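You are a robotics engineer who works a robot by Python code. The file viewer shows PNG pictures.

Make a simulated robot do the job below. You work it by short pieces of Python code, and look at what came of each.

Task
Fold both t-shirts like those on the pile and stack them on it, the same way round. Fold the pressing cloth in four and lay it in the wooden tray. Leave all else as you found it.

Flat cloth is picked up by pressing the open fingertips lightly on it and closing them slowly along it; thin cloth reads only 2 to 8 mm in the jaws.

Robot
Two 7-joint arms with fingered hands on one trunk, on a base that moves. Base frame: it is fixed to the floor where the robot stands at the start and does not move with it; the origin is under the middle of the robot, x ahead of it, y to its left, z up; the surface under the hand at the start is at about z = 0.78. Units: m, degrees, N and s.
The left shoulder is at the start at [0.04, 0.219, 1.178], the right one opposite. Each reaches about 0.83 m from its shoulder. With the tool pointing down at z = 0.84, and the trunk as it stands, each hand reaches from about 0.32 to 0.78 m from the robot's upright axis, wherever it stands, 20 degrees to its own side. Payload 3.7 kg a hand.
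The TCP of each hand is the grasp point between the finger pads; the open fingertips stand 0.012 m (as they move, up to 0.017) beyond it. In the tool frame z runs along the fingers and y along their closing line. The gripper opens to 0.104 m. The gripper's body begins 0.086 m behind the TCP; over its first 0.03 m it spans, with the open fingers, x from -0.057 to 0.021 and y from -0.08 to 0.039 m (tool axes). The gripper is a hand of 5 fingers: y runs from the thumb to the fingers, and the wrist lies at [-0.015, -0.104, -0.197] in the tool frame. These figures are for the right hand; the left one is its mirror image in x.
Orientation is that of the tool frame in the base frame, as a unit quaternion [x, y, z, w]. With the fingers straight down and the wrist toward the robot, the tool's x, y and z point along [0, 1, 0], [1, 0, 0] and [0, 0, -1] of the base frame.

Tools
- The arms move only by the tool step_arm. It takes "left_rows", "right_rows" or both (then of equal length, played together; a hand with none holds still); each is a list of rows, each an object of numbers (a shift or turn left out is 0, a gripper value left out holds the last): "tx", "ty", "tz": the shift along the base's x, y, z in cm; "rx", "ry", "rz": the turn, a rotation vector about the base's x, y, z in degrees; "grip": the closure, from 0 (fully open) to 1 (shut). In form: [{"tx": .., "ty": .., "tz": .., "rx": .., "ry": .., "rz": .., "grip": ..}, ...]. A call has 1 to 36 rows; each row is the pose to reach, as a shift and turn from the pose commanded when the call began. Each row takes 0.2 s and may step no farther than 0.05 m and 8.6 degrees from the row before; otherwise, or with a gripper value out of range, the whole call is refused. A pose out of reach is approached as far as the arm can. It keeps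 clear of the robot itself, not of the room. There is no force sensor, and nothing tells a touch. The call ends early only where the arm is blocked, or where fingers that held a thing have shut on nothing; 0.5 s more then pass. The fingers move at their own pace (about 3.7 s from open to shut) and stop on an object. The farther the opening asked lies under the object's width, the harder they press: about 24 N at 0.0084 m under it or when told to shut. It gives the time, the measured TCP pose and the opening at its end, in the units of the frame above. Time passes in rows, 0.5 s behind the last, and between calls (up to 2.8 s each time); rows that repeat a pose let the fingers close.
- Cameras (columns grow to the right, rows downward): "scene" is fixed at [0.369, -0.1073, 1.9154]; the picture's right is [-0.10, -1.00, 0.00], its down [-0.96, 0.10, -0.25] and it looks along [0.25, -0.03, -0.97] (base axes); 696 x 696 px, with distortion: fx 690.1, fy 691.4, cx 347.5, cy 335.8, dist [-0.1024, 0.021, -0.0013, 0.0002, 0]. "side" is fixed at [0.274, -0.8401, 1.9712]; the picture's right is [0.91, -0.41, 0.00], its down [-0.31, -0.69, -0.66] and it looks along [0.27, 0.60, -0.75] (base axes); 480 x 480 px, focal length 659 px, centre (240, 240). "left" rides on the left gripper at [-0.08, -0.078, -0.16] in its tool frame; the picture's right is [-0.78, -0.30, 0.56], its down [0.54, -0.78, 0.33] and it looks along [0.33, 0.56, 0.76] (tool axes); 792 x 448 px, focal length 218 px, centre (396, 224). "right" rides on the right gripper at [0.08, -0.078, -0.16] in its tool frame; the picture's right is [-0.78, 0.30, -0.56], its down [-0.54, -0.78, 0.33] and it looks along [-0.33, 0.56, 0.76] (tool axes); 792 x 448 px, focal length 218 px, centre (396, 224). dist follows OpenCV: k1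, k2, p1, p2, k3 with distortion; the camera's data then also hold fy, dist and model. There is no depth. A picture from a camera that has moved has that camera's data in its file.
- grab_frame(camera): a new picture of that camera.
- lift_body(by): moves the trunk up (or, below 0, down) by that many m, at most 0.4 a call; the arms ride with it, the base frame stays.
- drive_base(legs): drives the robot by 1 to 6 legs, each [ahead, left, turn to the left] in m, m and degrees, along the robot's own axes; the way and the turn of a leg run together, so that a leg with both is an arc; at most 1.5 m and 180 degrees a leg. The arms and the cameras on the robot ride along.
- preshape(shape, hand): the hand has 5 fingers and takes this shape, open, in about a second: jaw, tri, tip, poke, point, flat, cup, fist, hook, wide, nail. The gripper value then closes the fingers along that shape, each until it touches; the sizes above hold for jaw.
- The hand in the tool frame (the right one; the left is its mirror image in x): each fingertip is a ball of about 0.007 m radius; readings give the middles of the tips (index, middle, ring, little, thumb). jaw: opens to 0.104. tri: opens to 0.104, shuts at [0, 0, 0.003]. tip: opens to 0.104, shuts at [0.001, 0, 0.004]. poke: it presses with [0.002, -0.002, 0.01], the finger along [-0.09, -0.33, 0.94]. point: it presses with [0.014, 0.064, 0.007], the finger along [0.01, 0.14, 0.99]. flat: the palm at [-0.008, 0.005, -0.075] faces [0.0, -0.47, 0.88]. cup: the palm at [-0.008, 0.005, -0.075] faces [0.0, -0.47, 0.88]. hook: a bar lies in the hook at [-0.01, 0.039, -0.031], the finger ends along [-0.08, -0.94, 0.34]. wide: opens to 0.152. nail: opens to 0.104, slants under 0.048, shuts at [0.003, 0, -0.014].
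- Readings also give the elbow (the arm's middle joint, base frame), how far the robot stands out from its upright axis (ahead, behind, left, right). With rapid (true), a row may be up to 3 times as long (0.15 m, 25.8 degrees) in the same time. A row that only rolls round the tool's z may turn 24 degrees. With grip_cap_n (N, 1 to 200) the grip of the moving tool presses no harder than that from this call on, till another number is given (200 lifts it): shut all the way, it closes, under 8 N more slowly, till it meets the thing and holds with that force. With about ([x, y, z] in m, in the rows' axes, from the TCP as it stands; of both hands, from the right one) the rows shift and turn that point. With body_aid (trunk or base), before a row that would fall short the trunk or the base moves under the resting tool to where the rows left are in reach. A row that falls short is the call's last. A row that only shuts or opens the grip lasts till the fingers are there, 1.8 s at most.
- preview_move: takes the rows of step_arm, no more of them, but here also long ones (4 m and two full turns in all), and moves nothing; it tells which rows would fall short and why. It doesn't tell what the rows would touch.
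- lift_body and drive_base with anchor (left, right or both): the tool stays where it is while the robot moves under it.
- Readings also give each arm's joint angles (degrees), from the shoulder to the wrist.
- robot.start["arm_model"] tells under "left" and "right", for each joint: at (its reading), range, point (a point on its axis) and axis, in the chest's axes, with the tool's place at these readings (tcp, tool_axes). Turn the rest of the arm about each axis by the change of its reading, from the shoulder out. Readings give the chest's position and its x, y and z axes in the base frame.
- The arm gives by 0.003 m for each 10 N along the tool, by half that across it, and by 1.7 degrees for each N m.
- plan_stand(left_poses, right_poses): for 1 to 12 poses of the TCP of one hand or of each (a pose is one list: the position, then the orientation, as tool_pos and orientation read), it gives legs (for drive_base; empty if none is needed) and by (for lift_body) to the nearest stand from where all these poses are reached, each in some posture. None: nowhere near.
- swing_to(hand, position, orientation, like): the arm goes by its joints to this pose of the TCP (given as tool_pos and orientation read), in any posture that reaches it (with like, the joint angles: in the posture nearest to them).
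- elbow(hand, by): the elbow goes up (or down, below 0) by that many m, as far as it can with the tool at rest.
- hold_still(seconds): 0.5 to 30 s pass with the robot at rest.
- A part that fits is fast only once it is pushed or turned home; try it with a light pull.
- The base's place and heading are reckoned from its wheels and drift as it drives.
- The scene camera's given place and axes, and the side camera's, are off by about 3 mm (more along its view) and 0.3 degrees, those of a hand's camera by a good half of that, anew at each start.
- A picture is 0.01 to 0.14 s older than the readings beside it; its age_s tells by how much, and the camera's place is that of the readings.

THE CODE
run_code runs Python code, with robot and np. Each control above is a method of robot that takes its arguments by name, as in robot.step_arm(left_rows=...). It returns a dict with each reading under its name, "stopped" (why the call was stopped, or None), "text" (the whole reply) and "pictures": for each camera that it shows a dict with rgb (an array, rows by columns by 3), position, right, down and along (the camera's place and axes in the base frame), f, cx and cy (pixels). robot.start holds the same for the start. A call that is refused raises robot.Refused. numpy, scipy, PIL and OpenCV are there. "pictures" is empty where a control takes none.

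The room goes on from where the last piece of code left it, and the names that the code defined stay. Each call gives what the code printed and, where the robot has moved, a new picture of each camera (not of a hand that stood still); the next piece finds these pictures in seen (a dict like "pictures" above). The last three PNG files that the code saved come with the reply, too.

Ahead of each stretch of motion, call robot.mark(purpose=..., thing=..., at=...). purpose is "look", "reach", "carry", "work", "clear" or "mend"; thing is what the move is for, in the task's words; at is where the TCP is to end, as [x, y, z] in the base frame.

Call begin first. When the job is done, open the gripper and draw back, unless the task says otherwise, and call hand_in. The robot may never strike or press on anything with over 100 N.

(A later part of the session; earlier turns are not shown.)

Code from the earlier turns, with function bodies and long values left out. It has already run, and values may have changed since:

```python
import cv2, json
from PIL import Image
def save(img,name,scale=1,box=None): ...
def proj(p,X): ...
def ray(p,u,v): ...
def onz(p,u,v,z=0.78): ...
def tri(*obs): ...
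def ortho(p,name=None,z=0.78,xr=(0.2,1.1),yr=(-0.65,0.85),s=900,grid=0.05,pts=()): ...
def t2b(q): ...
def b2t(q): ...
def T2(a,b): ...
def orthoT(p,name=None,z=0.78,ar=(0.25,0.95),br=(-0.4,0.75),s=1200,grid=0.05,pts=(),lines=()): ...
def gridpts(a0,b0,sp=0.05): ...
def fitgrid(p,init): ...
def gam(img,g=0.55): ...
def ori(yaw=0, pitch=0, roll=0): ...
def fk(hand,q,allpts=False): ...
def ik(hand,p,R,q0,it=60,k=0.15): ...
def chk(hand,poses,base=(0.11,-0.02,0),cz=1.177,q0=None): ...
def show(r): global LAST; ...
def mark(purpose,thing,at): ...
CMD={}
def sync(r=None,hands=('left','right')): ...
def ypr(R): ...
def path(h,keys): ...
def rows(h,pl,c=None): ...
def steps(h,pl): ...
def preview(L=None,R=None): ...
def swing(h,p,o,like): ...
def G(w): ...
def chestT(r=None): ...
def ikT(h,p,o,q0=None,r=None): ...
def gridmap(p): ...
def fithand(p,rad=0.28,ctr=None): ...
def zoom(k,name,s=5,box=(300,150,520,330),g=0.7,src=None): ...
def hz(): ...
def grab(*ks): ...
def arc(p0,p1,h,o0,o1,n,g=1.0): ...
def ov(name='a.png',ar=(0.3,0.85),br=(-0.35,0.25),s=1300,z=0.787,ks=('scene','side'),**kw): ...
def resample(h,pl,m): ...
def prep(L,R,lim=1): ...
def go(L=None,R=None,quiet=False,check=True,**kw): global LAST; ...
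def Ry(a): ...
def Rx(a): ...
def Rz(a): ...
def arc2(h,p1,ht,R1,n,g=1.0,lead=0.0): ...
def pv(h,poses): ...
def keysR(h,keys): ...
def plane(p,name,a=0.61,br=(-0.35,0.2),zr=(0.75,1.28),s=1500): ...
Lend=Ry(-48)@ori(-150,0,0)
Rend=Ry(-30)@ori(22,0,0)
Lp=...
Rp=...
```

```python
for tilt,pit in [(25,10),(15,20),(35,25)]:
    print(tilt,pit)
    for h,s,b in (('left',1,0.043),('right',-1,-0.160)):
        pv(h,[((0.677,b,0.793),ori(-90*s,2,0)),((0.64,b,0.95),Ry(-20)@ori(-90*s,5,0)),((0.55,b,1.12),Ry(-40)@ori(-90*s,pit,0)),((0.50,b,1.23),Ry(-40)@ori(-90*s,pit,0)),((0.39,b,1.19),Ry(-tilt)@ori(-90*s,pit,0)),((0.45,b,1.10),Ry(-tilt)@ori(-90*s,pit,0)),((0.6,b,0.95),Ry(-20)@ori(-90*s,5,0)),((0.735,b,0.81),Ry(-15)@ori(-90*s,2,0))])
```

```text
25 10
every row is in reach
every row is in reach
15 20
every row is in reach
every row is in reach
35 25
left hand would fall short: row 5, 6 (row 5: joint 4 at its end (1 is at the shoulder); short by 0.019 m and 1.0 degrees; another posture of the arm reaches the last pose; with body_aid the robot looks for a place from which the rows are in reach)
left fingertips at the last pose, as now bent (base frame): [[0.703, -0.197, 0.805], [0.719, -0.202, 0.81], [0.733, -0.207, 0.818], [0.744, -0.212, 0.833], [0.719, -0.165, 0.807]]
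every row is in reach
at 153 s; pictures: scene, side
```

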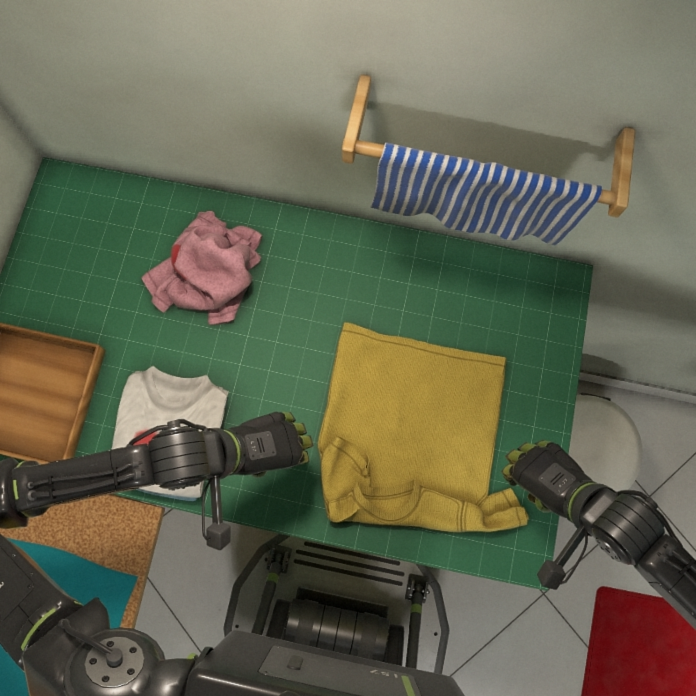

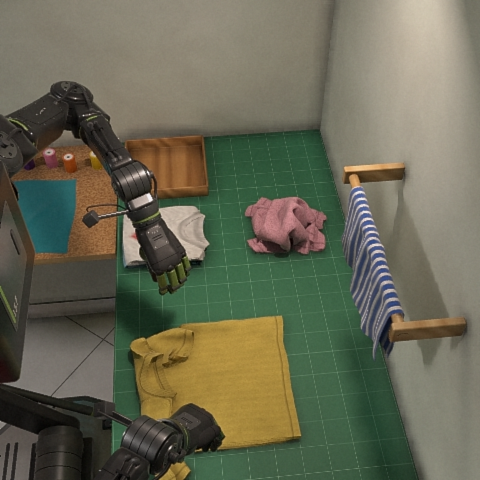

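```python
mark('mend','yellow t-shirt, hem corners',(0.677,0.04,0.794))
Lk=[(8,(0.665,0.055,0.84),(-88,2,0),G(0.044)),(11,(0.677,0.050,0.806),(-90,2,0),None),(14,(0.677,0.050,0.7932),None,None),(15,(0.677,0.050,0.7932),None,G(0.044)),(25,(0.677,0.041,0.7932),None,1.0),(27,None,None,1.0)]
Rk=[(8,(0.655,-0.18,0.84),(88,2,0),G(0.044)),(11,(0.667,-0.175,0.806),(90,2,0),None),(14,(0.667,-0.175,0.7928),None,None),(15,(0.667,-0.175,0.7928),None,G(0.044)),(25,(0.667,-0.166,0.7928),None,1.0),(27,None,None,1.0)]
r=go(Lk,Rk,grip_cap_n=10)
grab('left','right'); hz(); print(r['left_fingertips'],r['right_fingertips'])
```

```text
t 159.7 stopped None
left [0.6773 0.0404 0.7958] ypr [-89.8   2.2  -0. ] w 0.015 q [59.4, 18.1, -63.2, 52.7, 94.0, -67.1, -69.8] el [0.43 0.28 1.03]
right [ 0.6676 -0.165   0.7948] ypr [90.   2.2 -0.2] w 0.0143 q [62.8, 30.0, -73.8, 56.5, 108.3, -65.4, -77.6] el [ 0.41 -0.38  1.05]
left dev mm [ 0.3 -0.6  2.6]
right dev mm [0.6 1.  2. ]
[[-0.0058, 0.0134, 0.0028], [0.0112, 0.014, 0.0036], [0.0284, 0.0107, -0.0001], [0.043, 0.0128, -0.0125], [-0.0011, -0.0041, -0.0007]] [[0.0058, 0.0121, 0.003], [-0.0108, 0.0151, 0.0035], [-0.0276, 0.0118, 0.0], [-0.0425, 0.0132, -0.0123], [0.001, -0.0052, 0.0005]]
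at 160 s; pictures: scene, right, left, side, h.png
```

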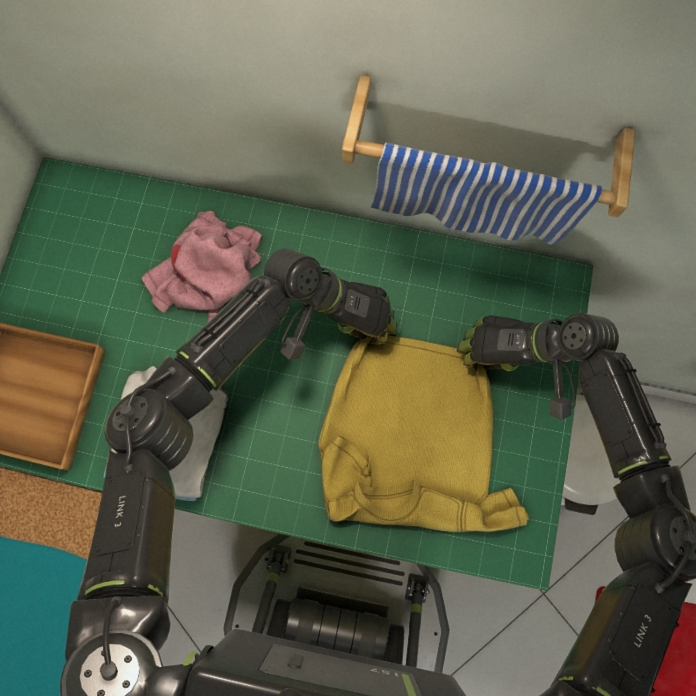

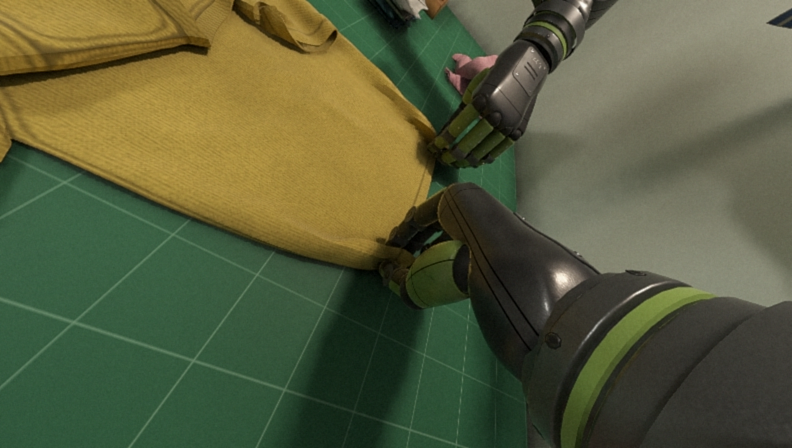

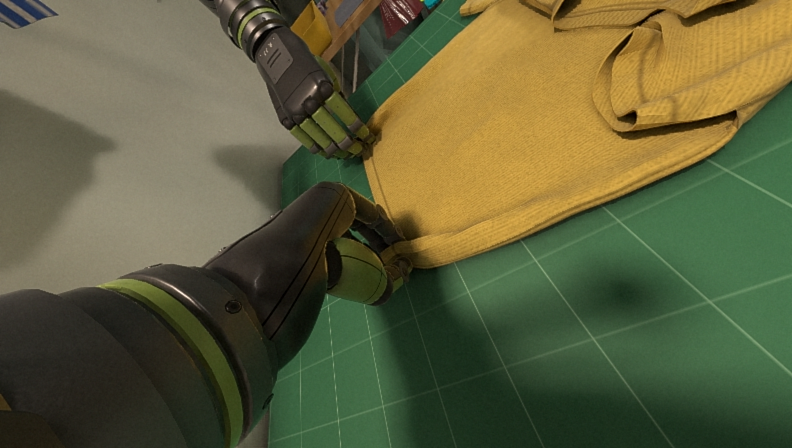

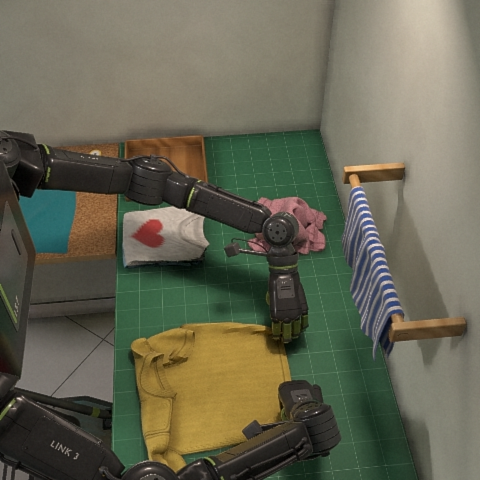

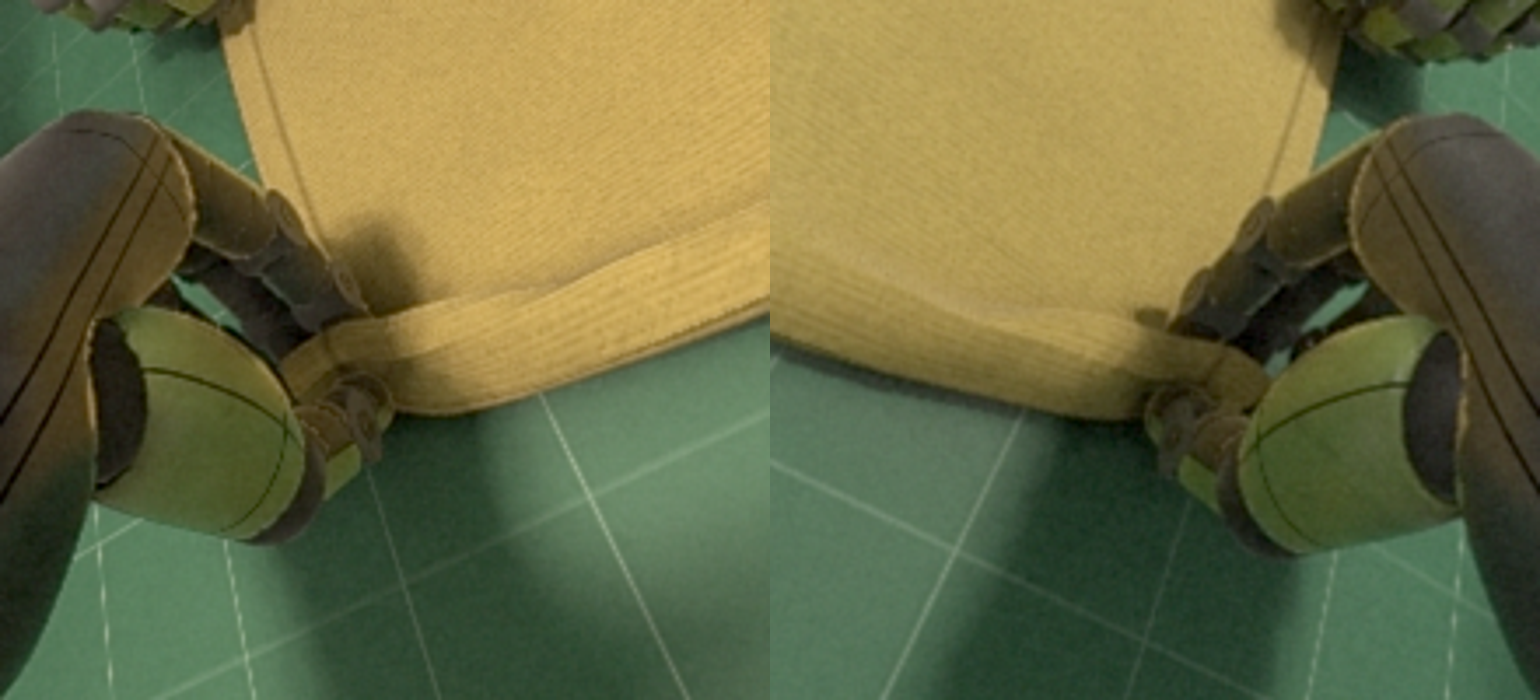

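```python
def both(keys,bl,br,da=(0.005,-0.005),yaw=90):
    L=keysR('left',[(k[0],(k[1]+da[0],bl,k[2]),Ry(-k[3])@ori(-yaw,k[4],0)) for k in keys])
    R=keysR('right',[(k[0],(k[1]+da[1],br,k[2]),Ry(-k[3])@ori(yaw,k[4],0)) for k in keys])
    return L,R
Lp,Rp=both([(6,0.655,0.89,18,4),(13,0.585,1.07,38,8),(21,0.50,1.24,45,10)],0.040,-0.161)
mark('mend','yellow t-shirt, hang it by the hem',(0.50,0.04,1.24))
r=go(Lp,Rp)
grab(); zoom('side','a.png',5,(100,200,300,470))
```

```text
t 165.0 stopped None
left [0.5043 0.0403 1.2399] ypr [-97.    7.   45.5] w 0.0113 q [91.4, 44.5, -43.1, 128.3, 89.8, -73.7, -21.1] el [0.4  0.41 1.2 ]
right [ 0.4946 -0.1611  1.2405] ypr [ 97.1   6.9 -45.2] w 0.0097 q [96.4, 66.0, -49.0, 128.2, 108.8, -64.2, -37.8] el [ 0.3  -0.52  1.21]
left dev mm [-0.7  0.3 -0.1]
right dev mm [-0.4 -0.1  0.5]
at 166 s; pictures: scene, right, left, side, a.png
```

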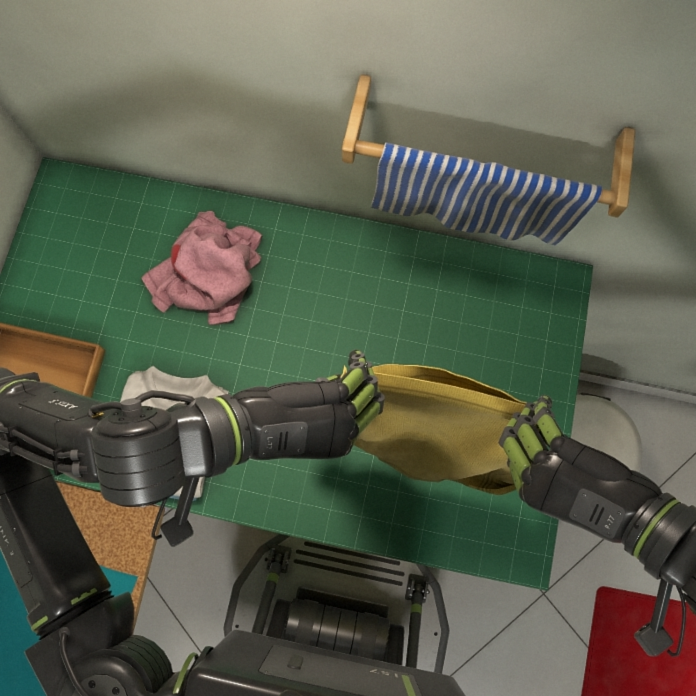

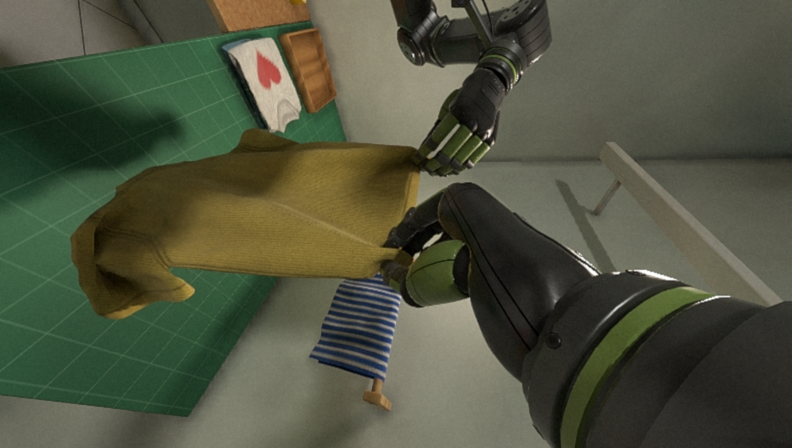

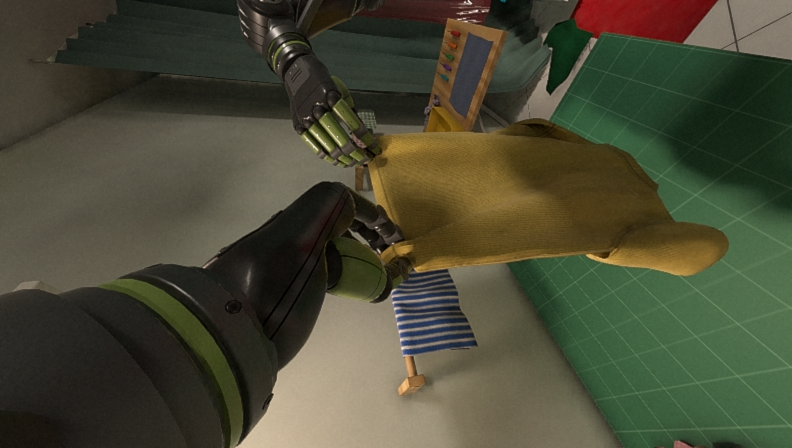

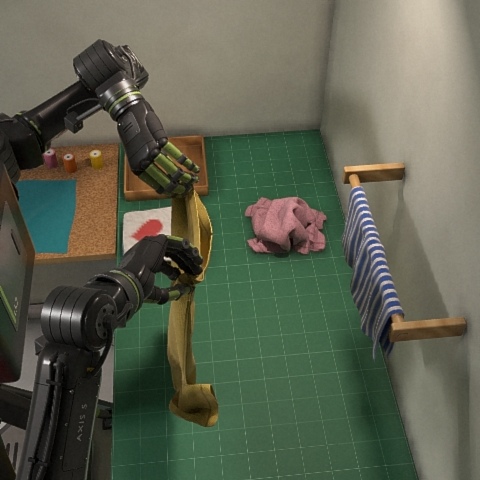

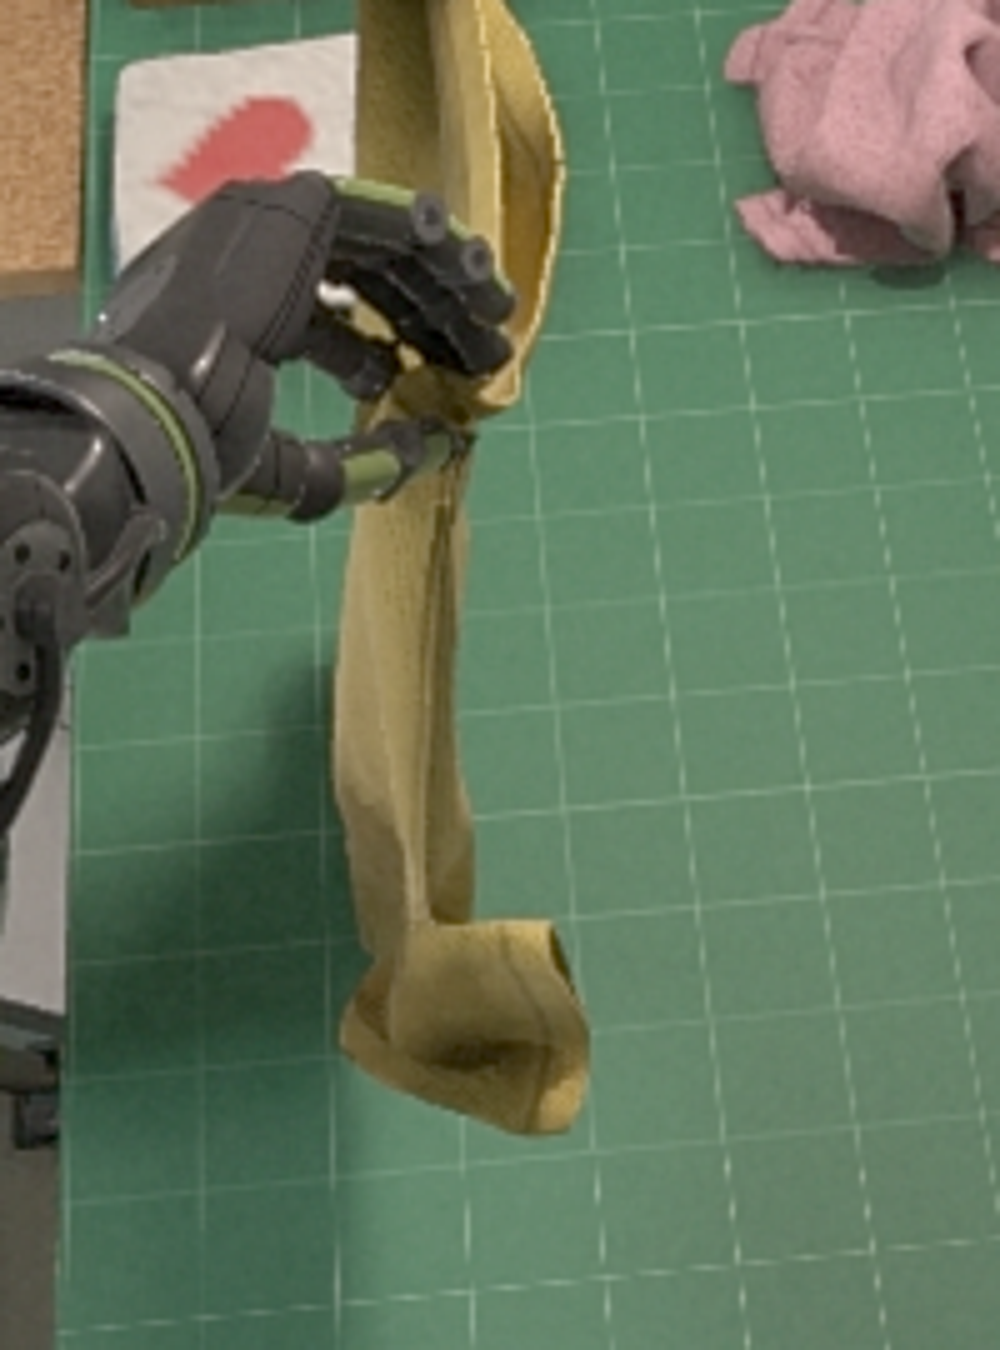

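```python
Lp,Rp=both([(6,0.385,1.20,25,10),(8,0.405,1.15,25,10),(11,0.475,1.085,25,10),(16,0.585,0.97,22,7),(21,0.685,0.865,18,4),(25,0.730,0.808,12,2)],0.040,-0.161)
mark('mend','yellow t-shirt, lay it flat',(0.735,0.04,0.808))
r=go(Lp,Rp)
grab(); ov('a.png',ar=(0.3,0.8),br=(-0.34,0.22),s=1380); hz()
```

```text
t 172.2 stopped None
left [0.7344 0.041  0.8077] ypr [-90.6   2.   12. ] w 0.0113 q [61.9, 15.2, -62.3, 46.2, 92.2, -60.4, -79.4] el [0.44 0.27 1.04]
right [ 0.7252 -0.1618  0.8076] ypr [ 90.3   2.1 -11.8] w 0.0097 q [64.9, 26.7, -72.9, 50.7, 107.0, -59.0, -85.8] el [ 0.42 -0.36  1.06]
left dev mm [-0.6  1.  -0.3]
right dev mm [ 0.2 -0.8 -0.4]
at 172 s; pictures: scene, right, left, side, a.png, h.png
```

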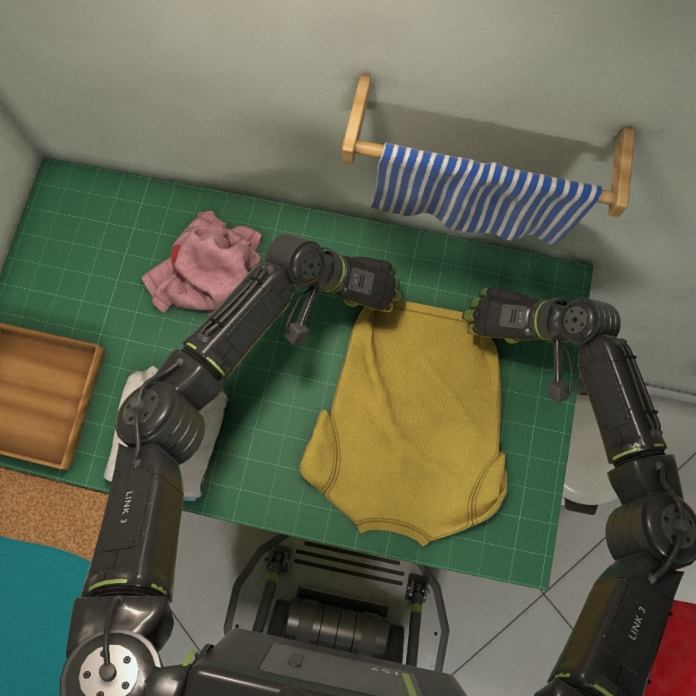

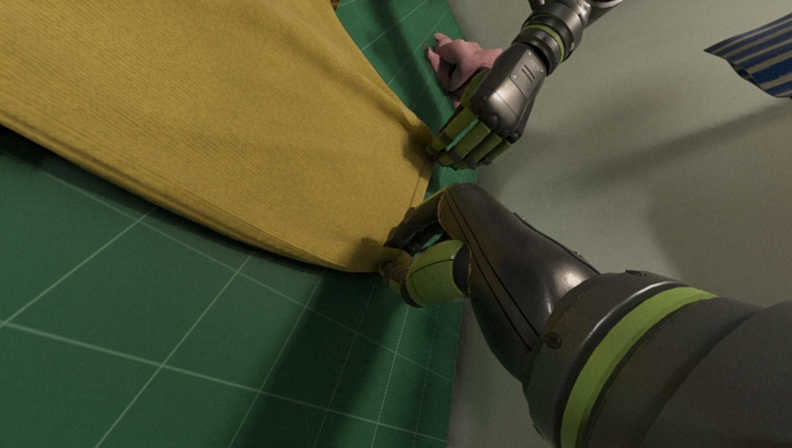

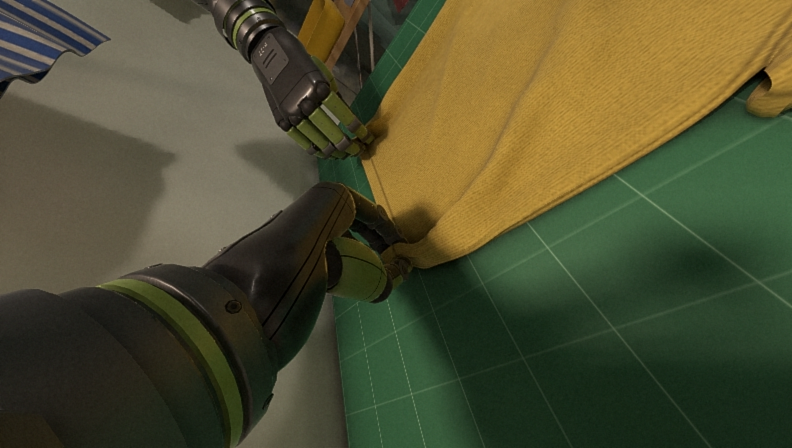

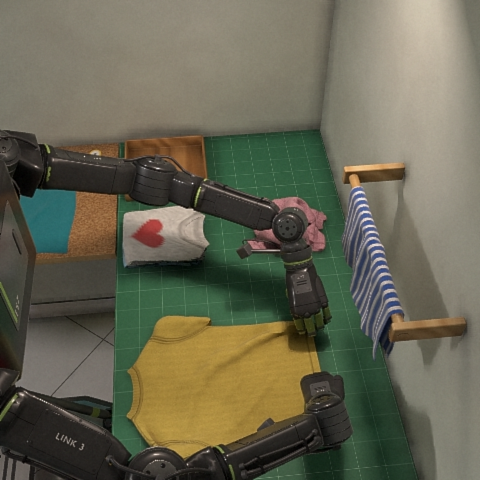

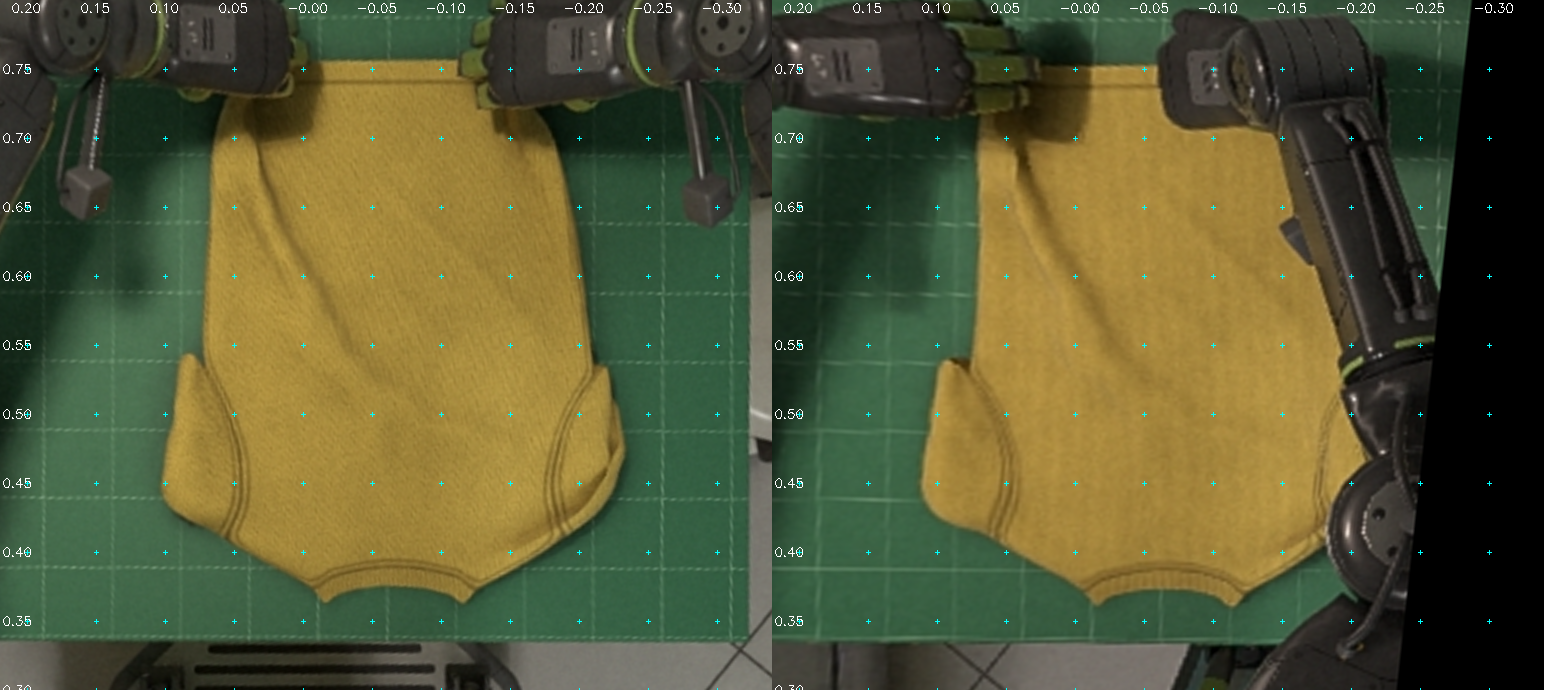

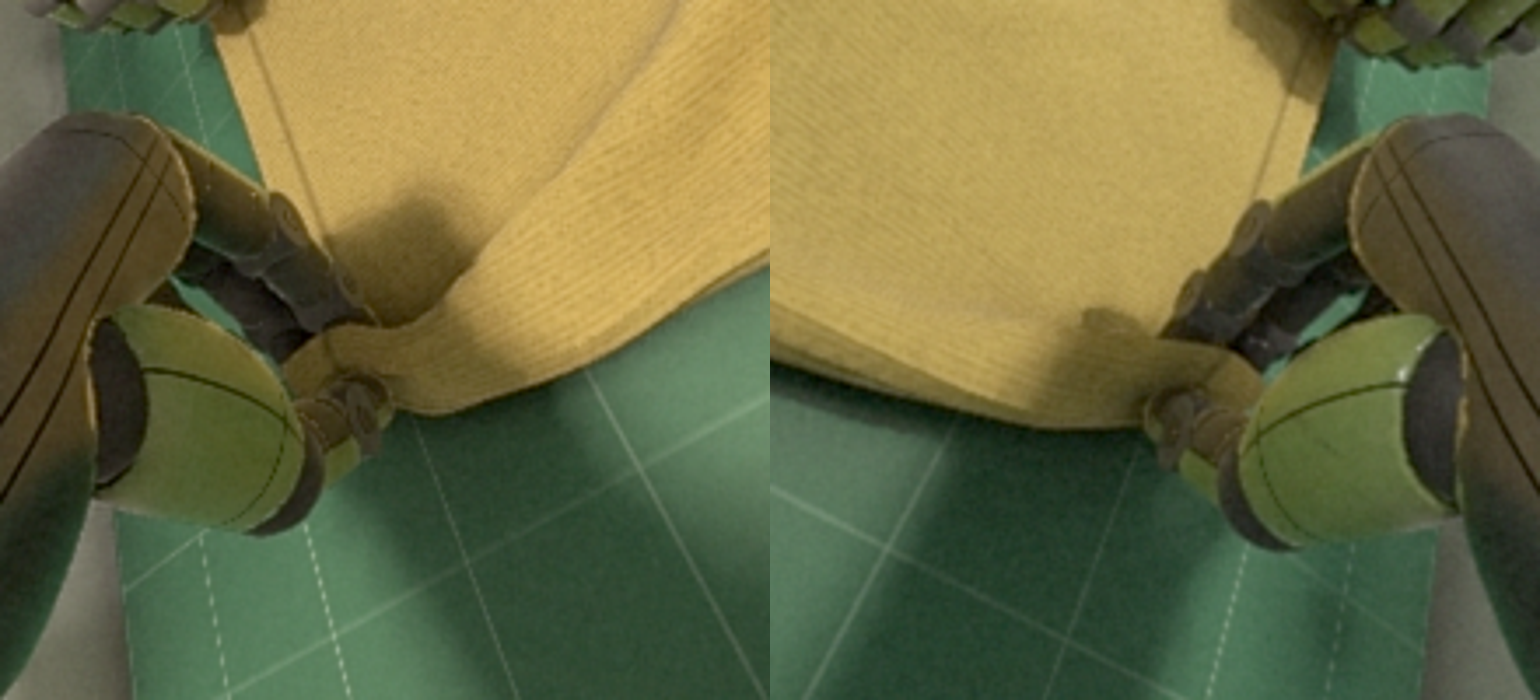

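```python
mark('clear','yellow t-shirt, hem corners',(0.735,0.07,0.83))
Lk=[(3,(0.735,0.041,0.7945),(-90,0,2),1.0),(11,(0.735,0.066,0.7945),(-90,1,0),G(0.052)),(14,(0.735,0.072,0.825),None,None),(28,(0.735,0.075,0.83),(-85,2,0),G(0.028))]
Rk=[(3,(0.725,-0.162,0.794),(90,0,-2),1.0),(11,(0.725,-0.187,0.794),(90,1,0),G(0.052)),(14,(0.72,-0.19,0.835),None,None),(21,(0.55,-0.10,0.875),(92,-2,0),None),(28,(0.447,0.07,0.835),(95,-6,0),G(0.032))]
r=go(Lk,Rk)
grab(); ov('a.png',ar=(0.3,0.8),br=(-0.34,0.22),s=1380); ov('b.png',ar=(0.36,0.8),br=(-0.2,0.16),s=2100,ks=('left','right'),z=0.787,grid=0.02)
```

```text
left hand would fall short: row 5, 6, 7, 8, 9, 10, 11, 12 (row 5: the arm is stretched; short by 0.004 m and 1.0 degrees; another posture of the arm reaches the last pose; with body_aid the robot looks for a place from which the rows are in reach)
right hand would fall short: row 10 (row 10: the arm is stretched; short by 0.004 m and 0.0 degrees; another posture of the arm reaches the last pose; with body_aid the robot looks for a place from which the rows are in reach)
left fingertips at the last pose, as now bent (base frame): [[0.714, -0.162, 0.827], [0.731, -0.167, 0.828], [0.748, -0.166, 0.83], [0.761, -0.171, 0.842], [0.723, -0.147, 0.83]]
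right fingertips at the last pose, as now bent (base frame): [[0.443, -0.058, 0.83], [0.461, -0.059, 0.831], [0.475, -0.067, 0.834], [0.492, -0.067, 0.846], [0.445, -0.074, 0.835]]
Traceback (most recent call last):
  File "code60", line 5, in <module>
    r=go(Lk,Rk)
  File "code27", line 10, in go
    if 'every row is in reach' not in t: print(t); raise RuntimeError('not moved: preview falls short')
                                                   ^^^^^^^^^^^^^^^^^^^^^^^^^^^^^^^^^^^^^^^^^^^^^^^^^^^^
RuntimeError: not moved: preview falls short
at 172 s; pictures: scene, side
```

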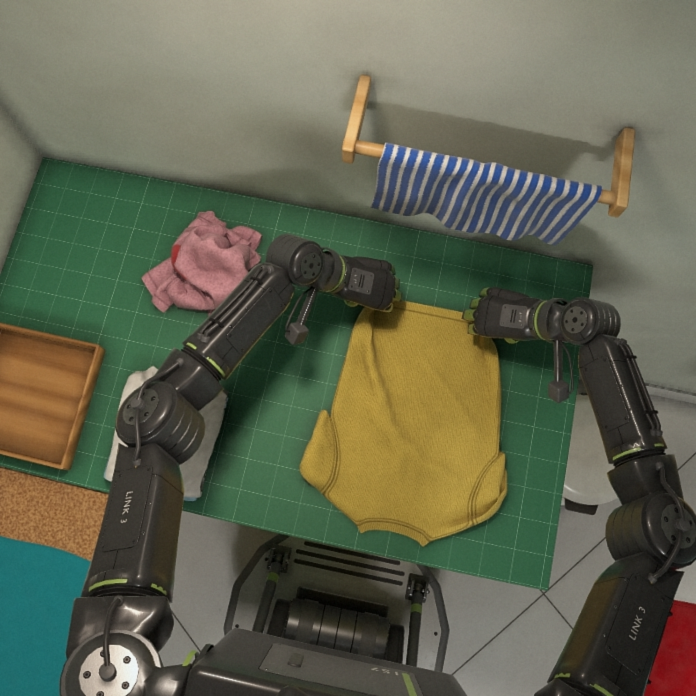

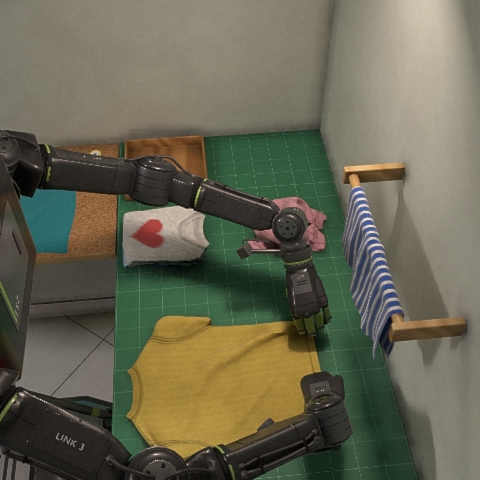

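```python
mark('clear','yellow t-shirt, hem corners',(0.735,0.07,0.83))
Lk=[(3,(0.735,0.041,0.7945),(-80,0,4),1.0),(11,(0.731,0.066,0.7945),(-78,1,3),G(0.052)),(14,(0.731,0.072,0.825),None,None),(28,(0.735,0.075,0.83),(-74,2,3),G(0.028))]
Rk=[(3,(0.725,-0.162,0.794),(80,0,-4),1.0),(11,(0.721,-0.187,0.794),(78,1,-3),G(0.052)),(14,(0.715,-0.19,0.835),None,None),(21,(0.55,-0.10,0.875),(88,-2,0),None),(28,(0.447,0.07,0.835),(95,-6,0),G(0.032))]
r=go(Lk,Rk)
grab(); ov('a.png',ar=(0.3,0.8),br=(-0.34,0.22),s=1380); ov('b.png',ar=(0.36,0.8),br=(-0.2,0.16),s=2100,ks=('left','right'),z=0.787,grid=0.02)
```

```text
t 178.7 stopped None
left [0.7342 0.0761 0.8293] ypr [-74.1   1.9   3. ] w 0.0294 q [63.7, 20.8, -63.8, 51.4, 91.4, -60.2, -58.2] el [0.43 0.3  1.05]
right [0.4469 0.0706 0.8356] ypr [94.8 -6.   0.2] w 0.0332 q [67.5, 15.4, -91.3, 104.4, 70.5, -57.6, -6.3] el [ 0.44 -0.3   1.06]
left dev mm [-0.8  1.1 -0.7]
right dev mm [-0.1  0.6  0.6]
at 179 s; pictures: scene, right, left, side, a.png, b.png
```

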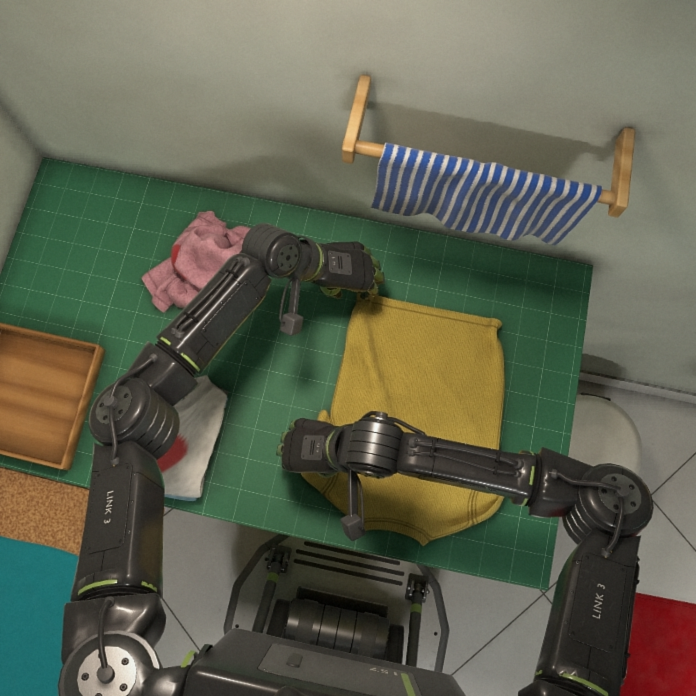

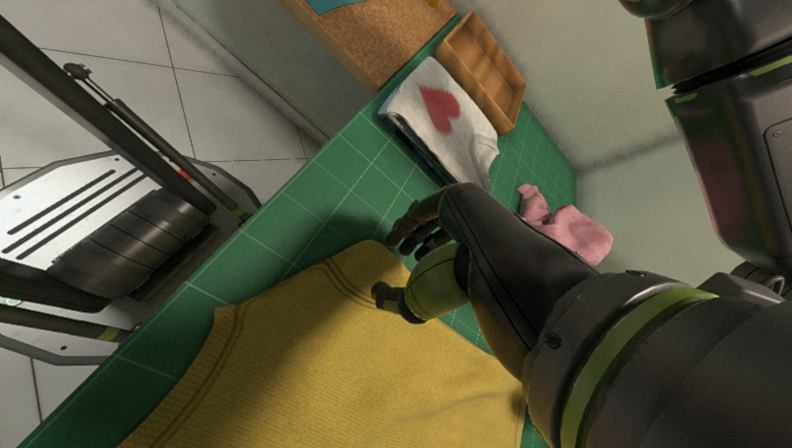

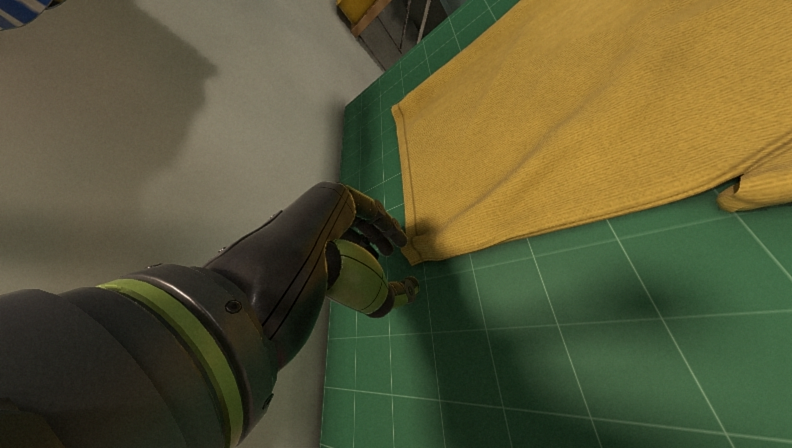

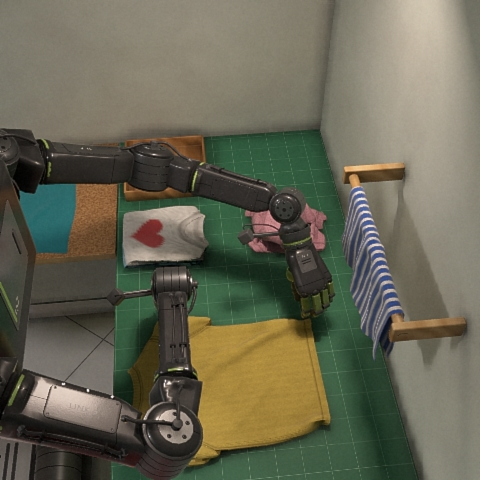

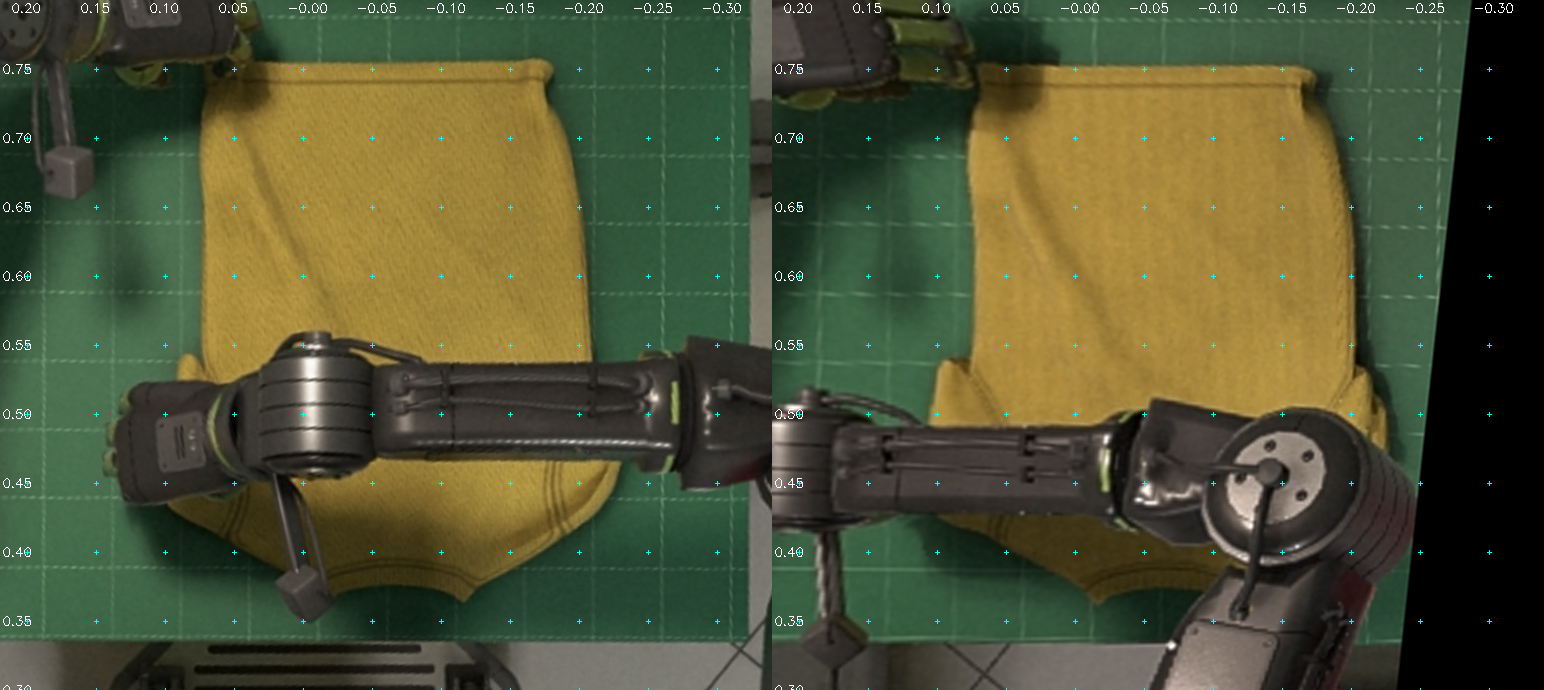

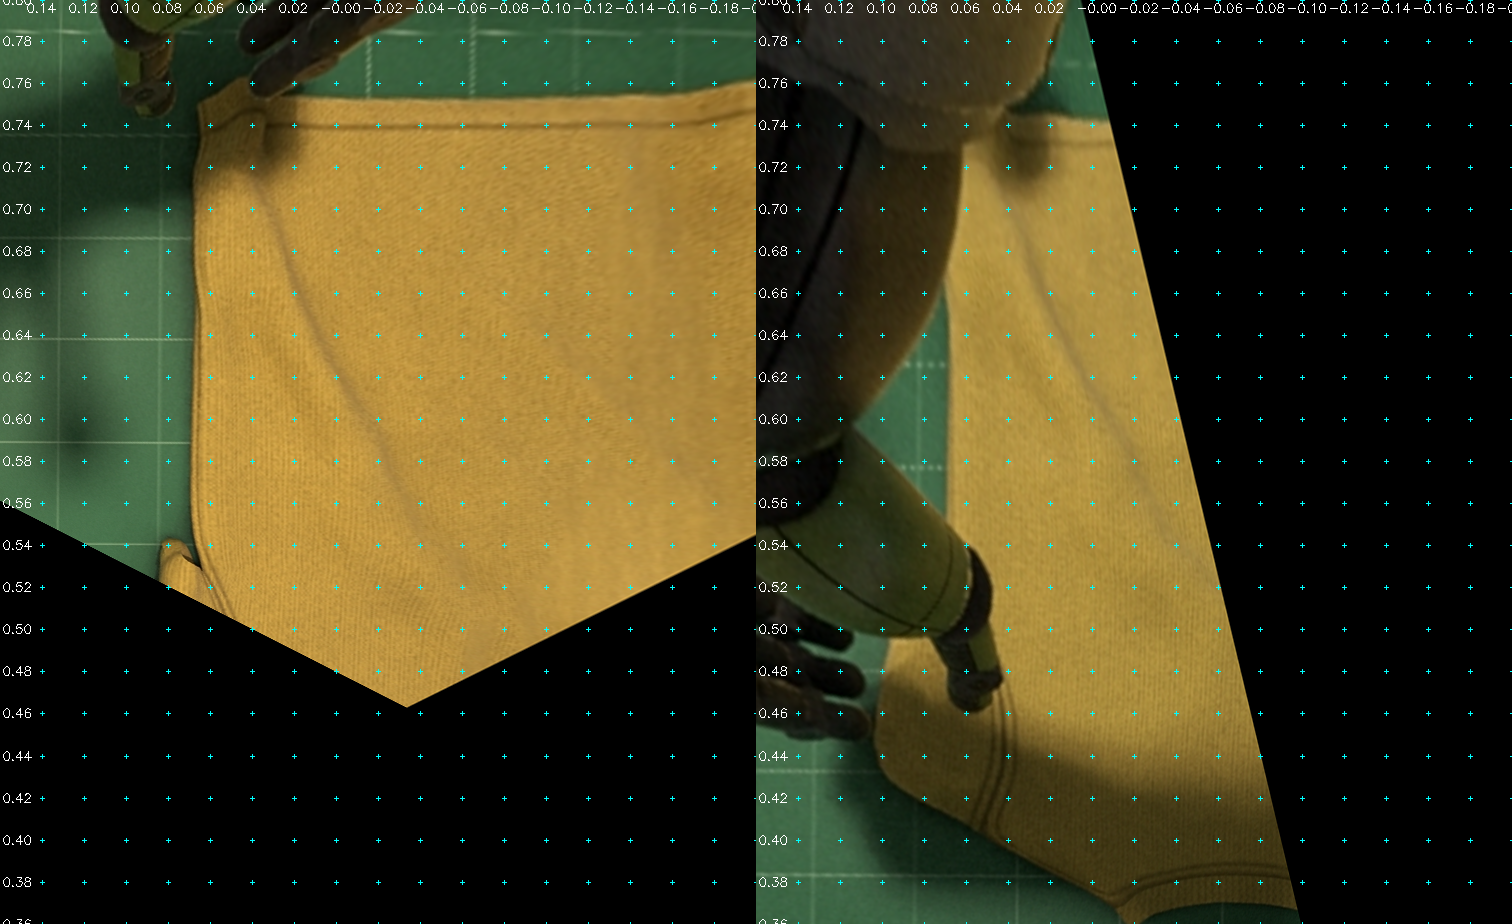

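```python
mark('reach','yellow t-shirt, left sleeve and hem corner',(0.450,0.075,0.794))
Lk=[(4,(0.736,0.050,0.812),(-76,1,3),G(0.031)),(7,(0.736,0.050,0.7932),None,None),(8,(0.736,0.050,0.7932),None,G(0.031)),(16,(0.736,0.048,0.7932),None,1.0),(18,None,None,1.0)]
Rk=[(4,(0.450,0.081,0.812),(93,-6,0),G(0.036)),(7,(0.450,0.081,0.7935),None,None),(8,(0.450,0.081,0.7935),(93,-6,0),G(0.036)),(16,(0.450,0.072,0.7935),(93,-14,0),1.0),(18,None,None,1.0)]
r=go(Lk,Rk,grip_cap_n=10)
grab(); hz(); print(r['left_fingertips'],r['right_fingertips']); ov('a.png',ar=(0.3,0.8),br=(-0.34,0.22),s=1380)
```

```text
t 183.4 stopped None
left [0.7365 0.047  0.7965] ypr [-75.8   1.3   2.9] w 0.0132 q [62.7, 13.4, -63.5, 41.3, 90.9, -58.7, -64.2] el [0.44 0.26 1.04]
right [0.4499 0.0725 0.7946] ypr [ 93.  -13.8   0.1] w 0.0105 q [66.6, 9.5, -95.7, 97.1, 67.1, -60.7, -3.5] el [ 0.45 -0.27  1.05]
left dev mm [ 0.5 -1.   3.3]
right dev mm [-0.1  0.5  1.1]
[[-0.0057, 0.011, 0.003], [0.0106, 0.0127, 0.0023], [0.0286, 0.0087, 0.0005], [0.0431, 0.0101, -0.0117], [-0.0012, -0.0062, 0.0003]] [[0.0055, 0.0098, 0.0026], [-0.0107, 0.0112, 0.0027], [-0.0271, 0.0064, 0.0003], [-0.0434, 0.0098, -0.0118], [0.0012, -0.0063, 0.0005]]
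at 184 s; pictures: scene, right, left, side, h.png, a.png
```

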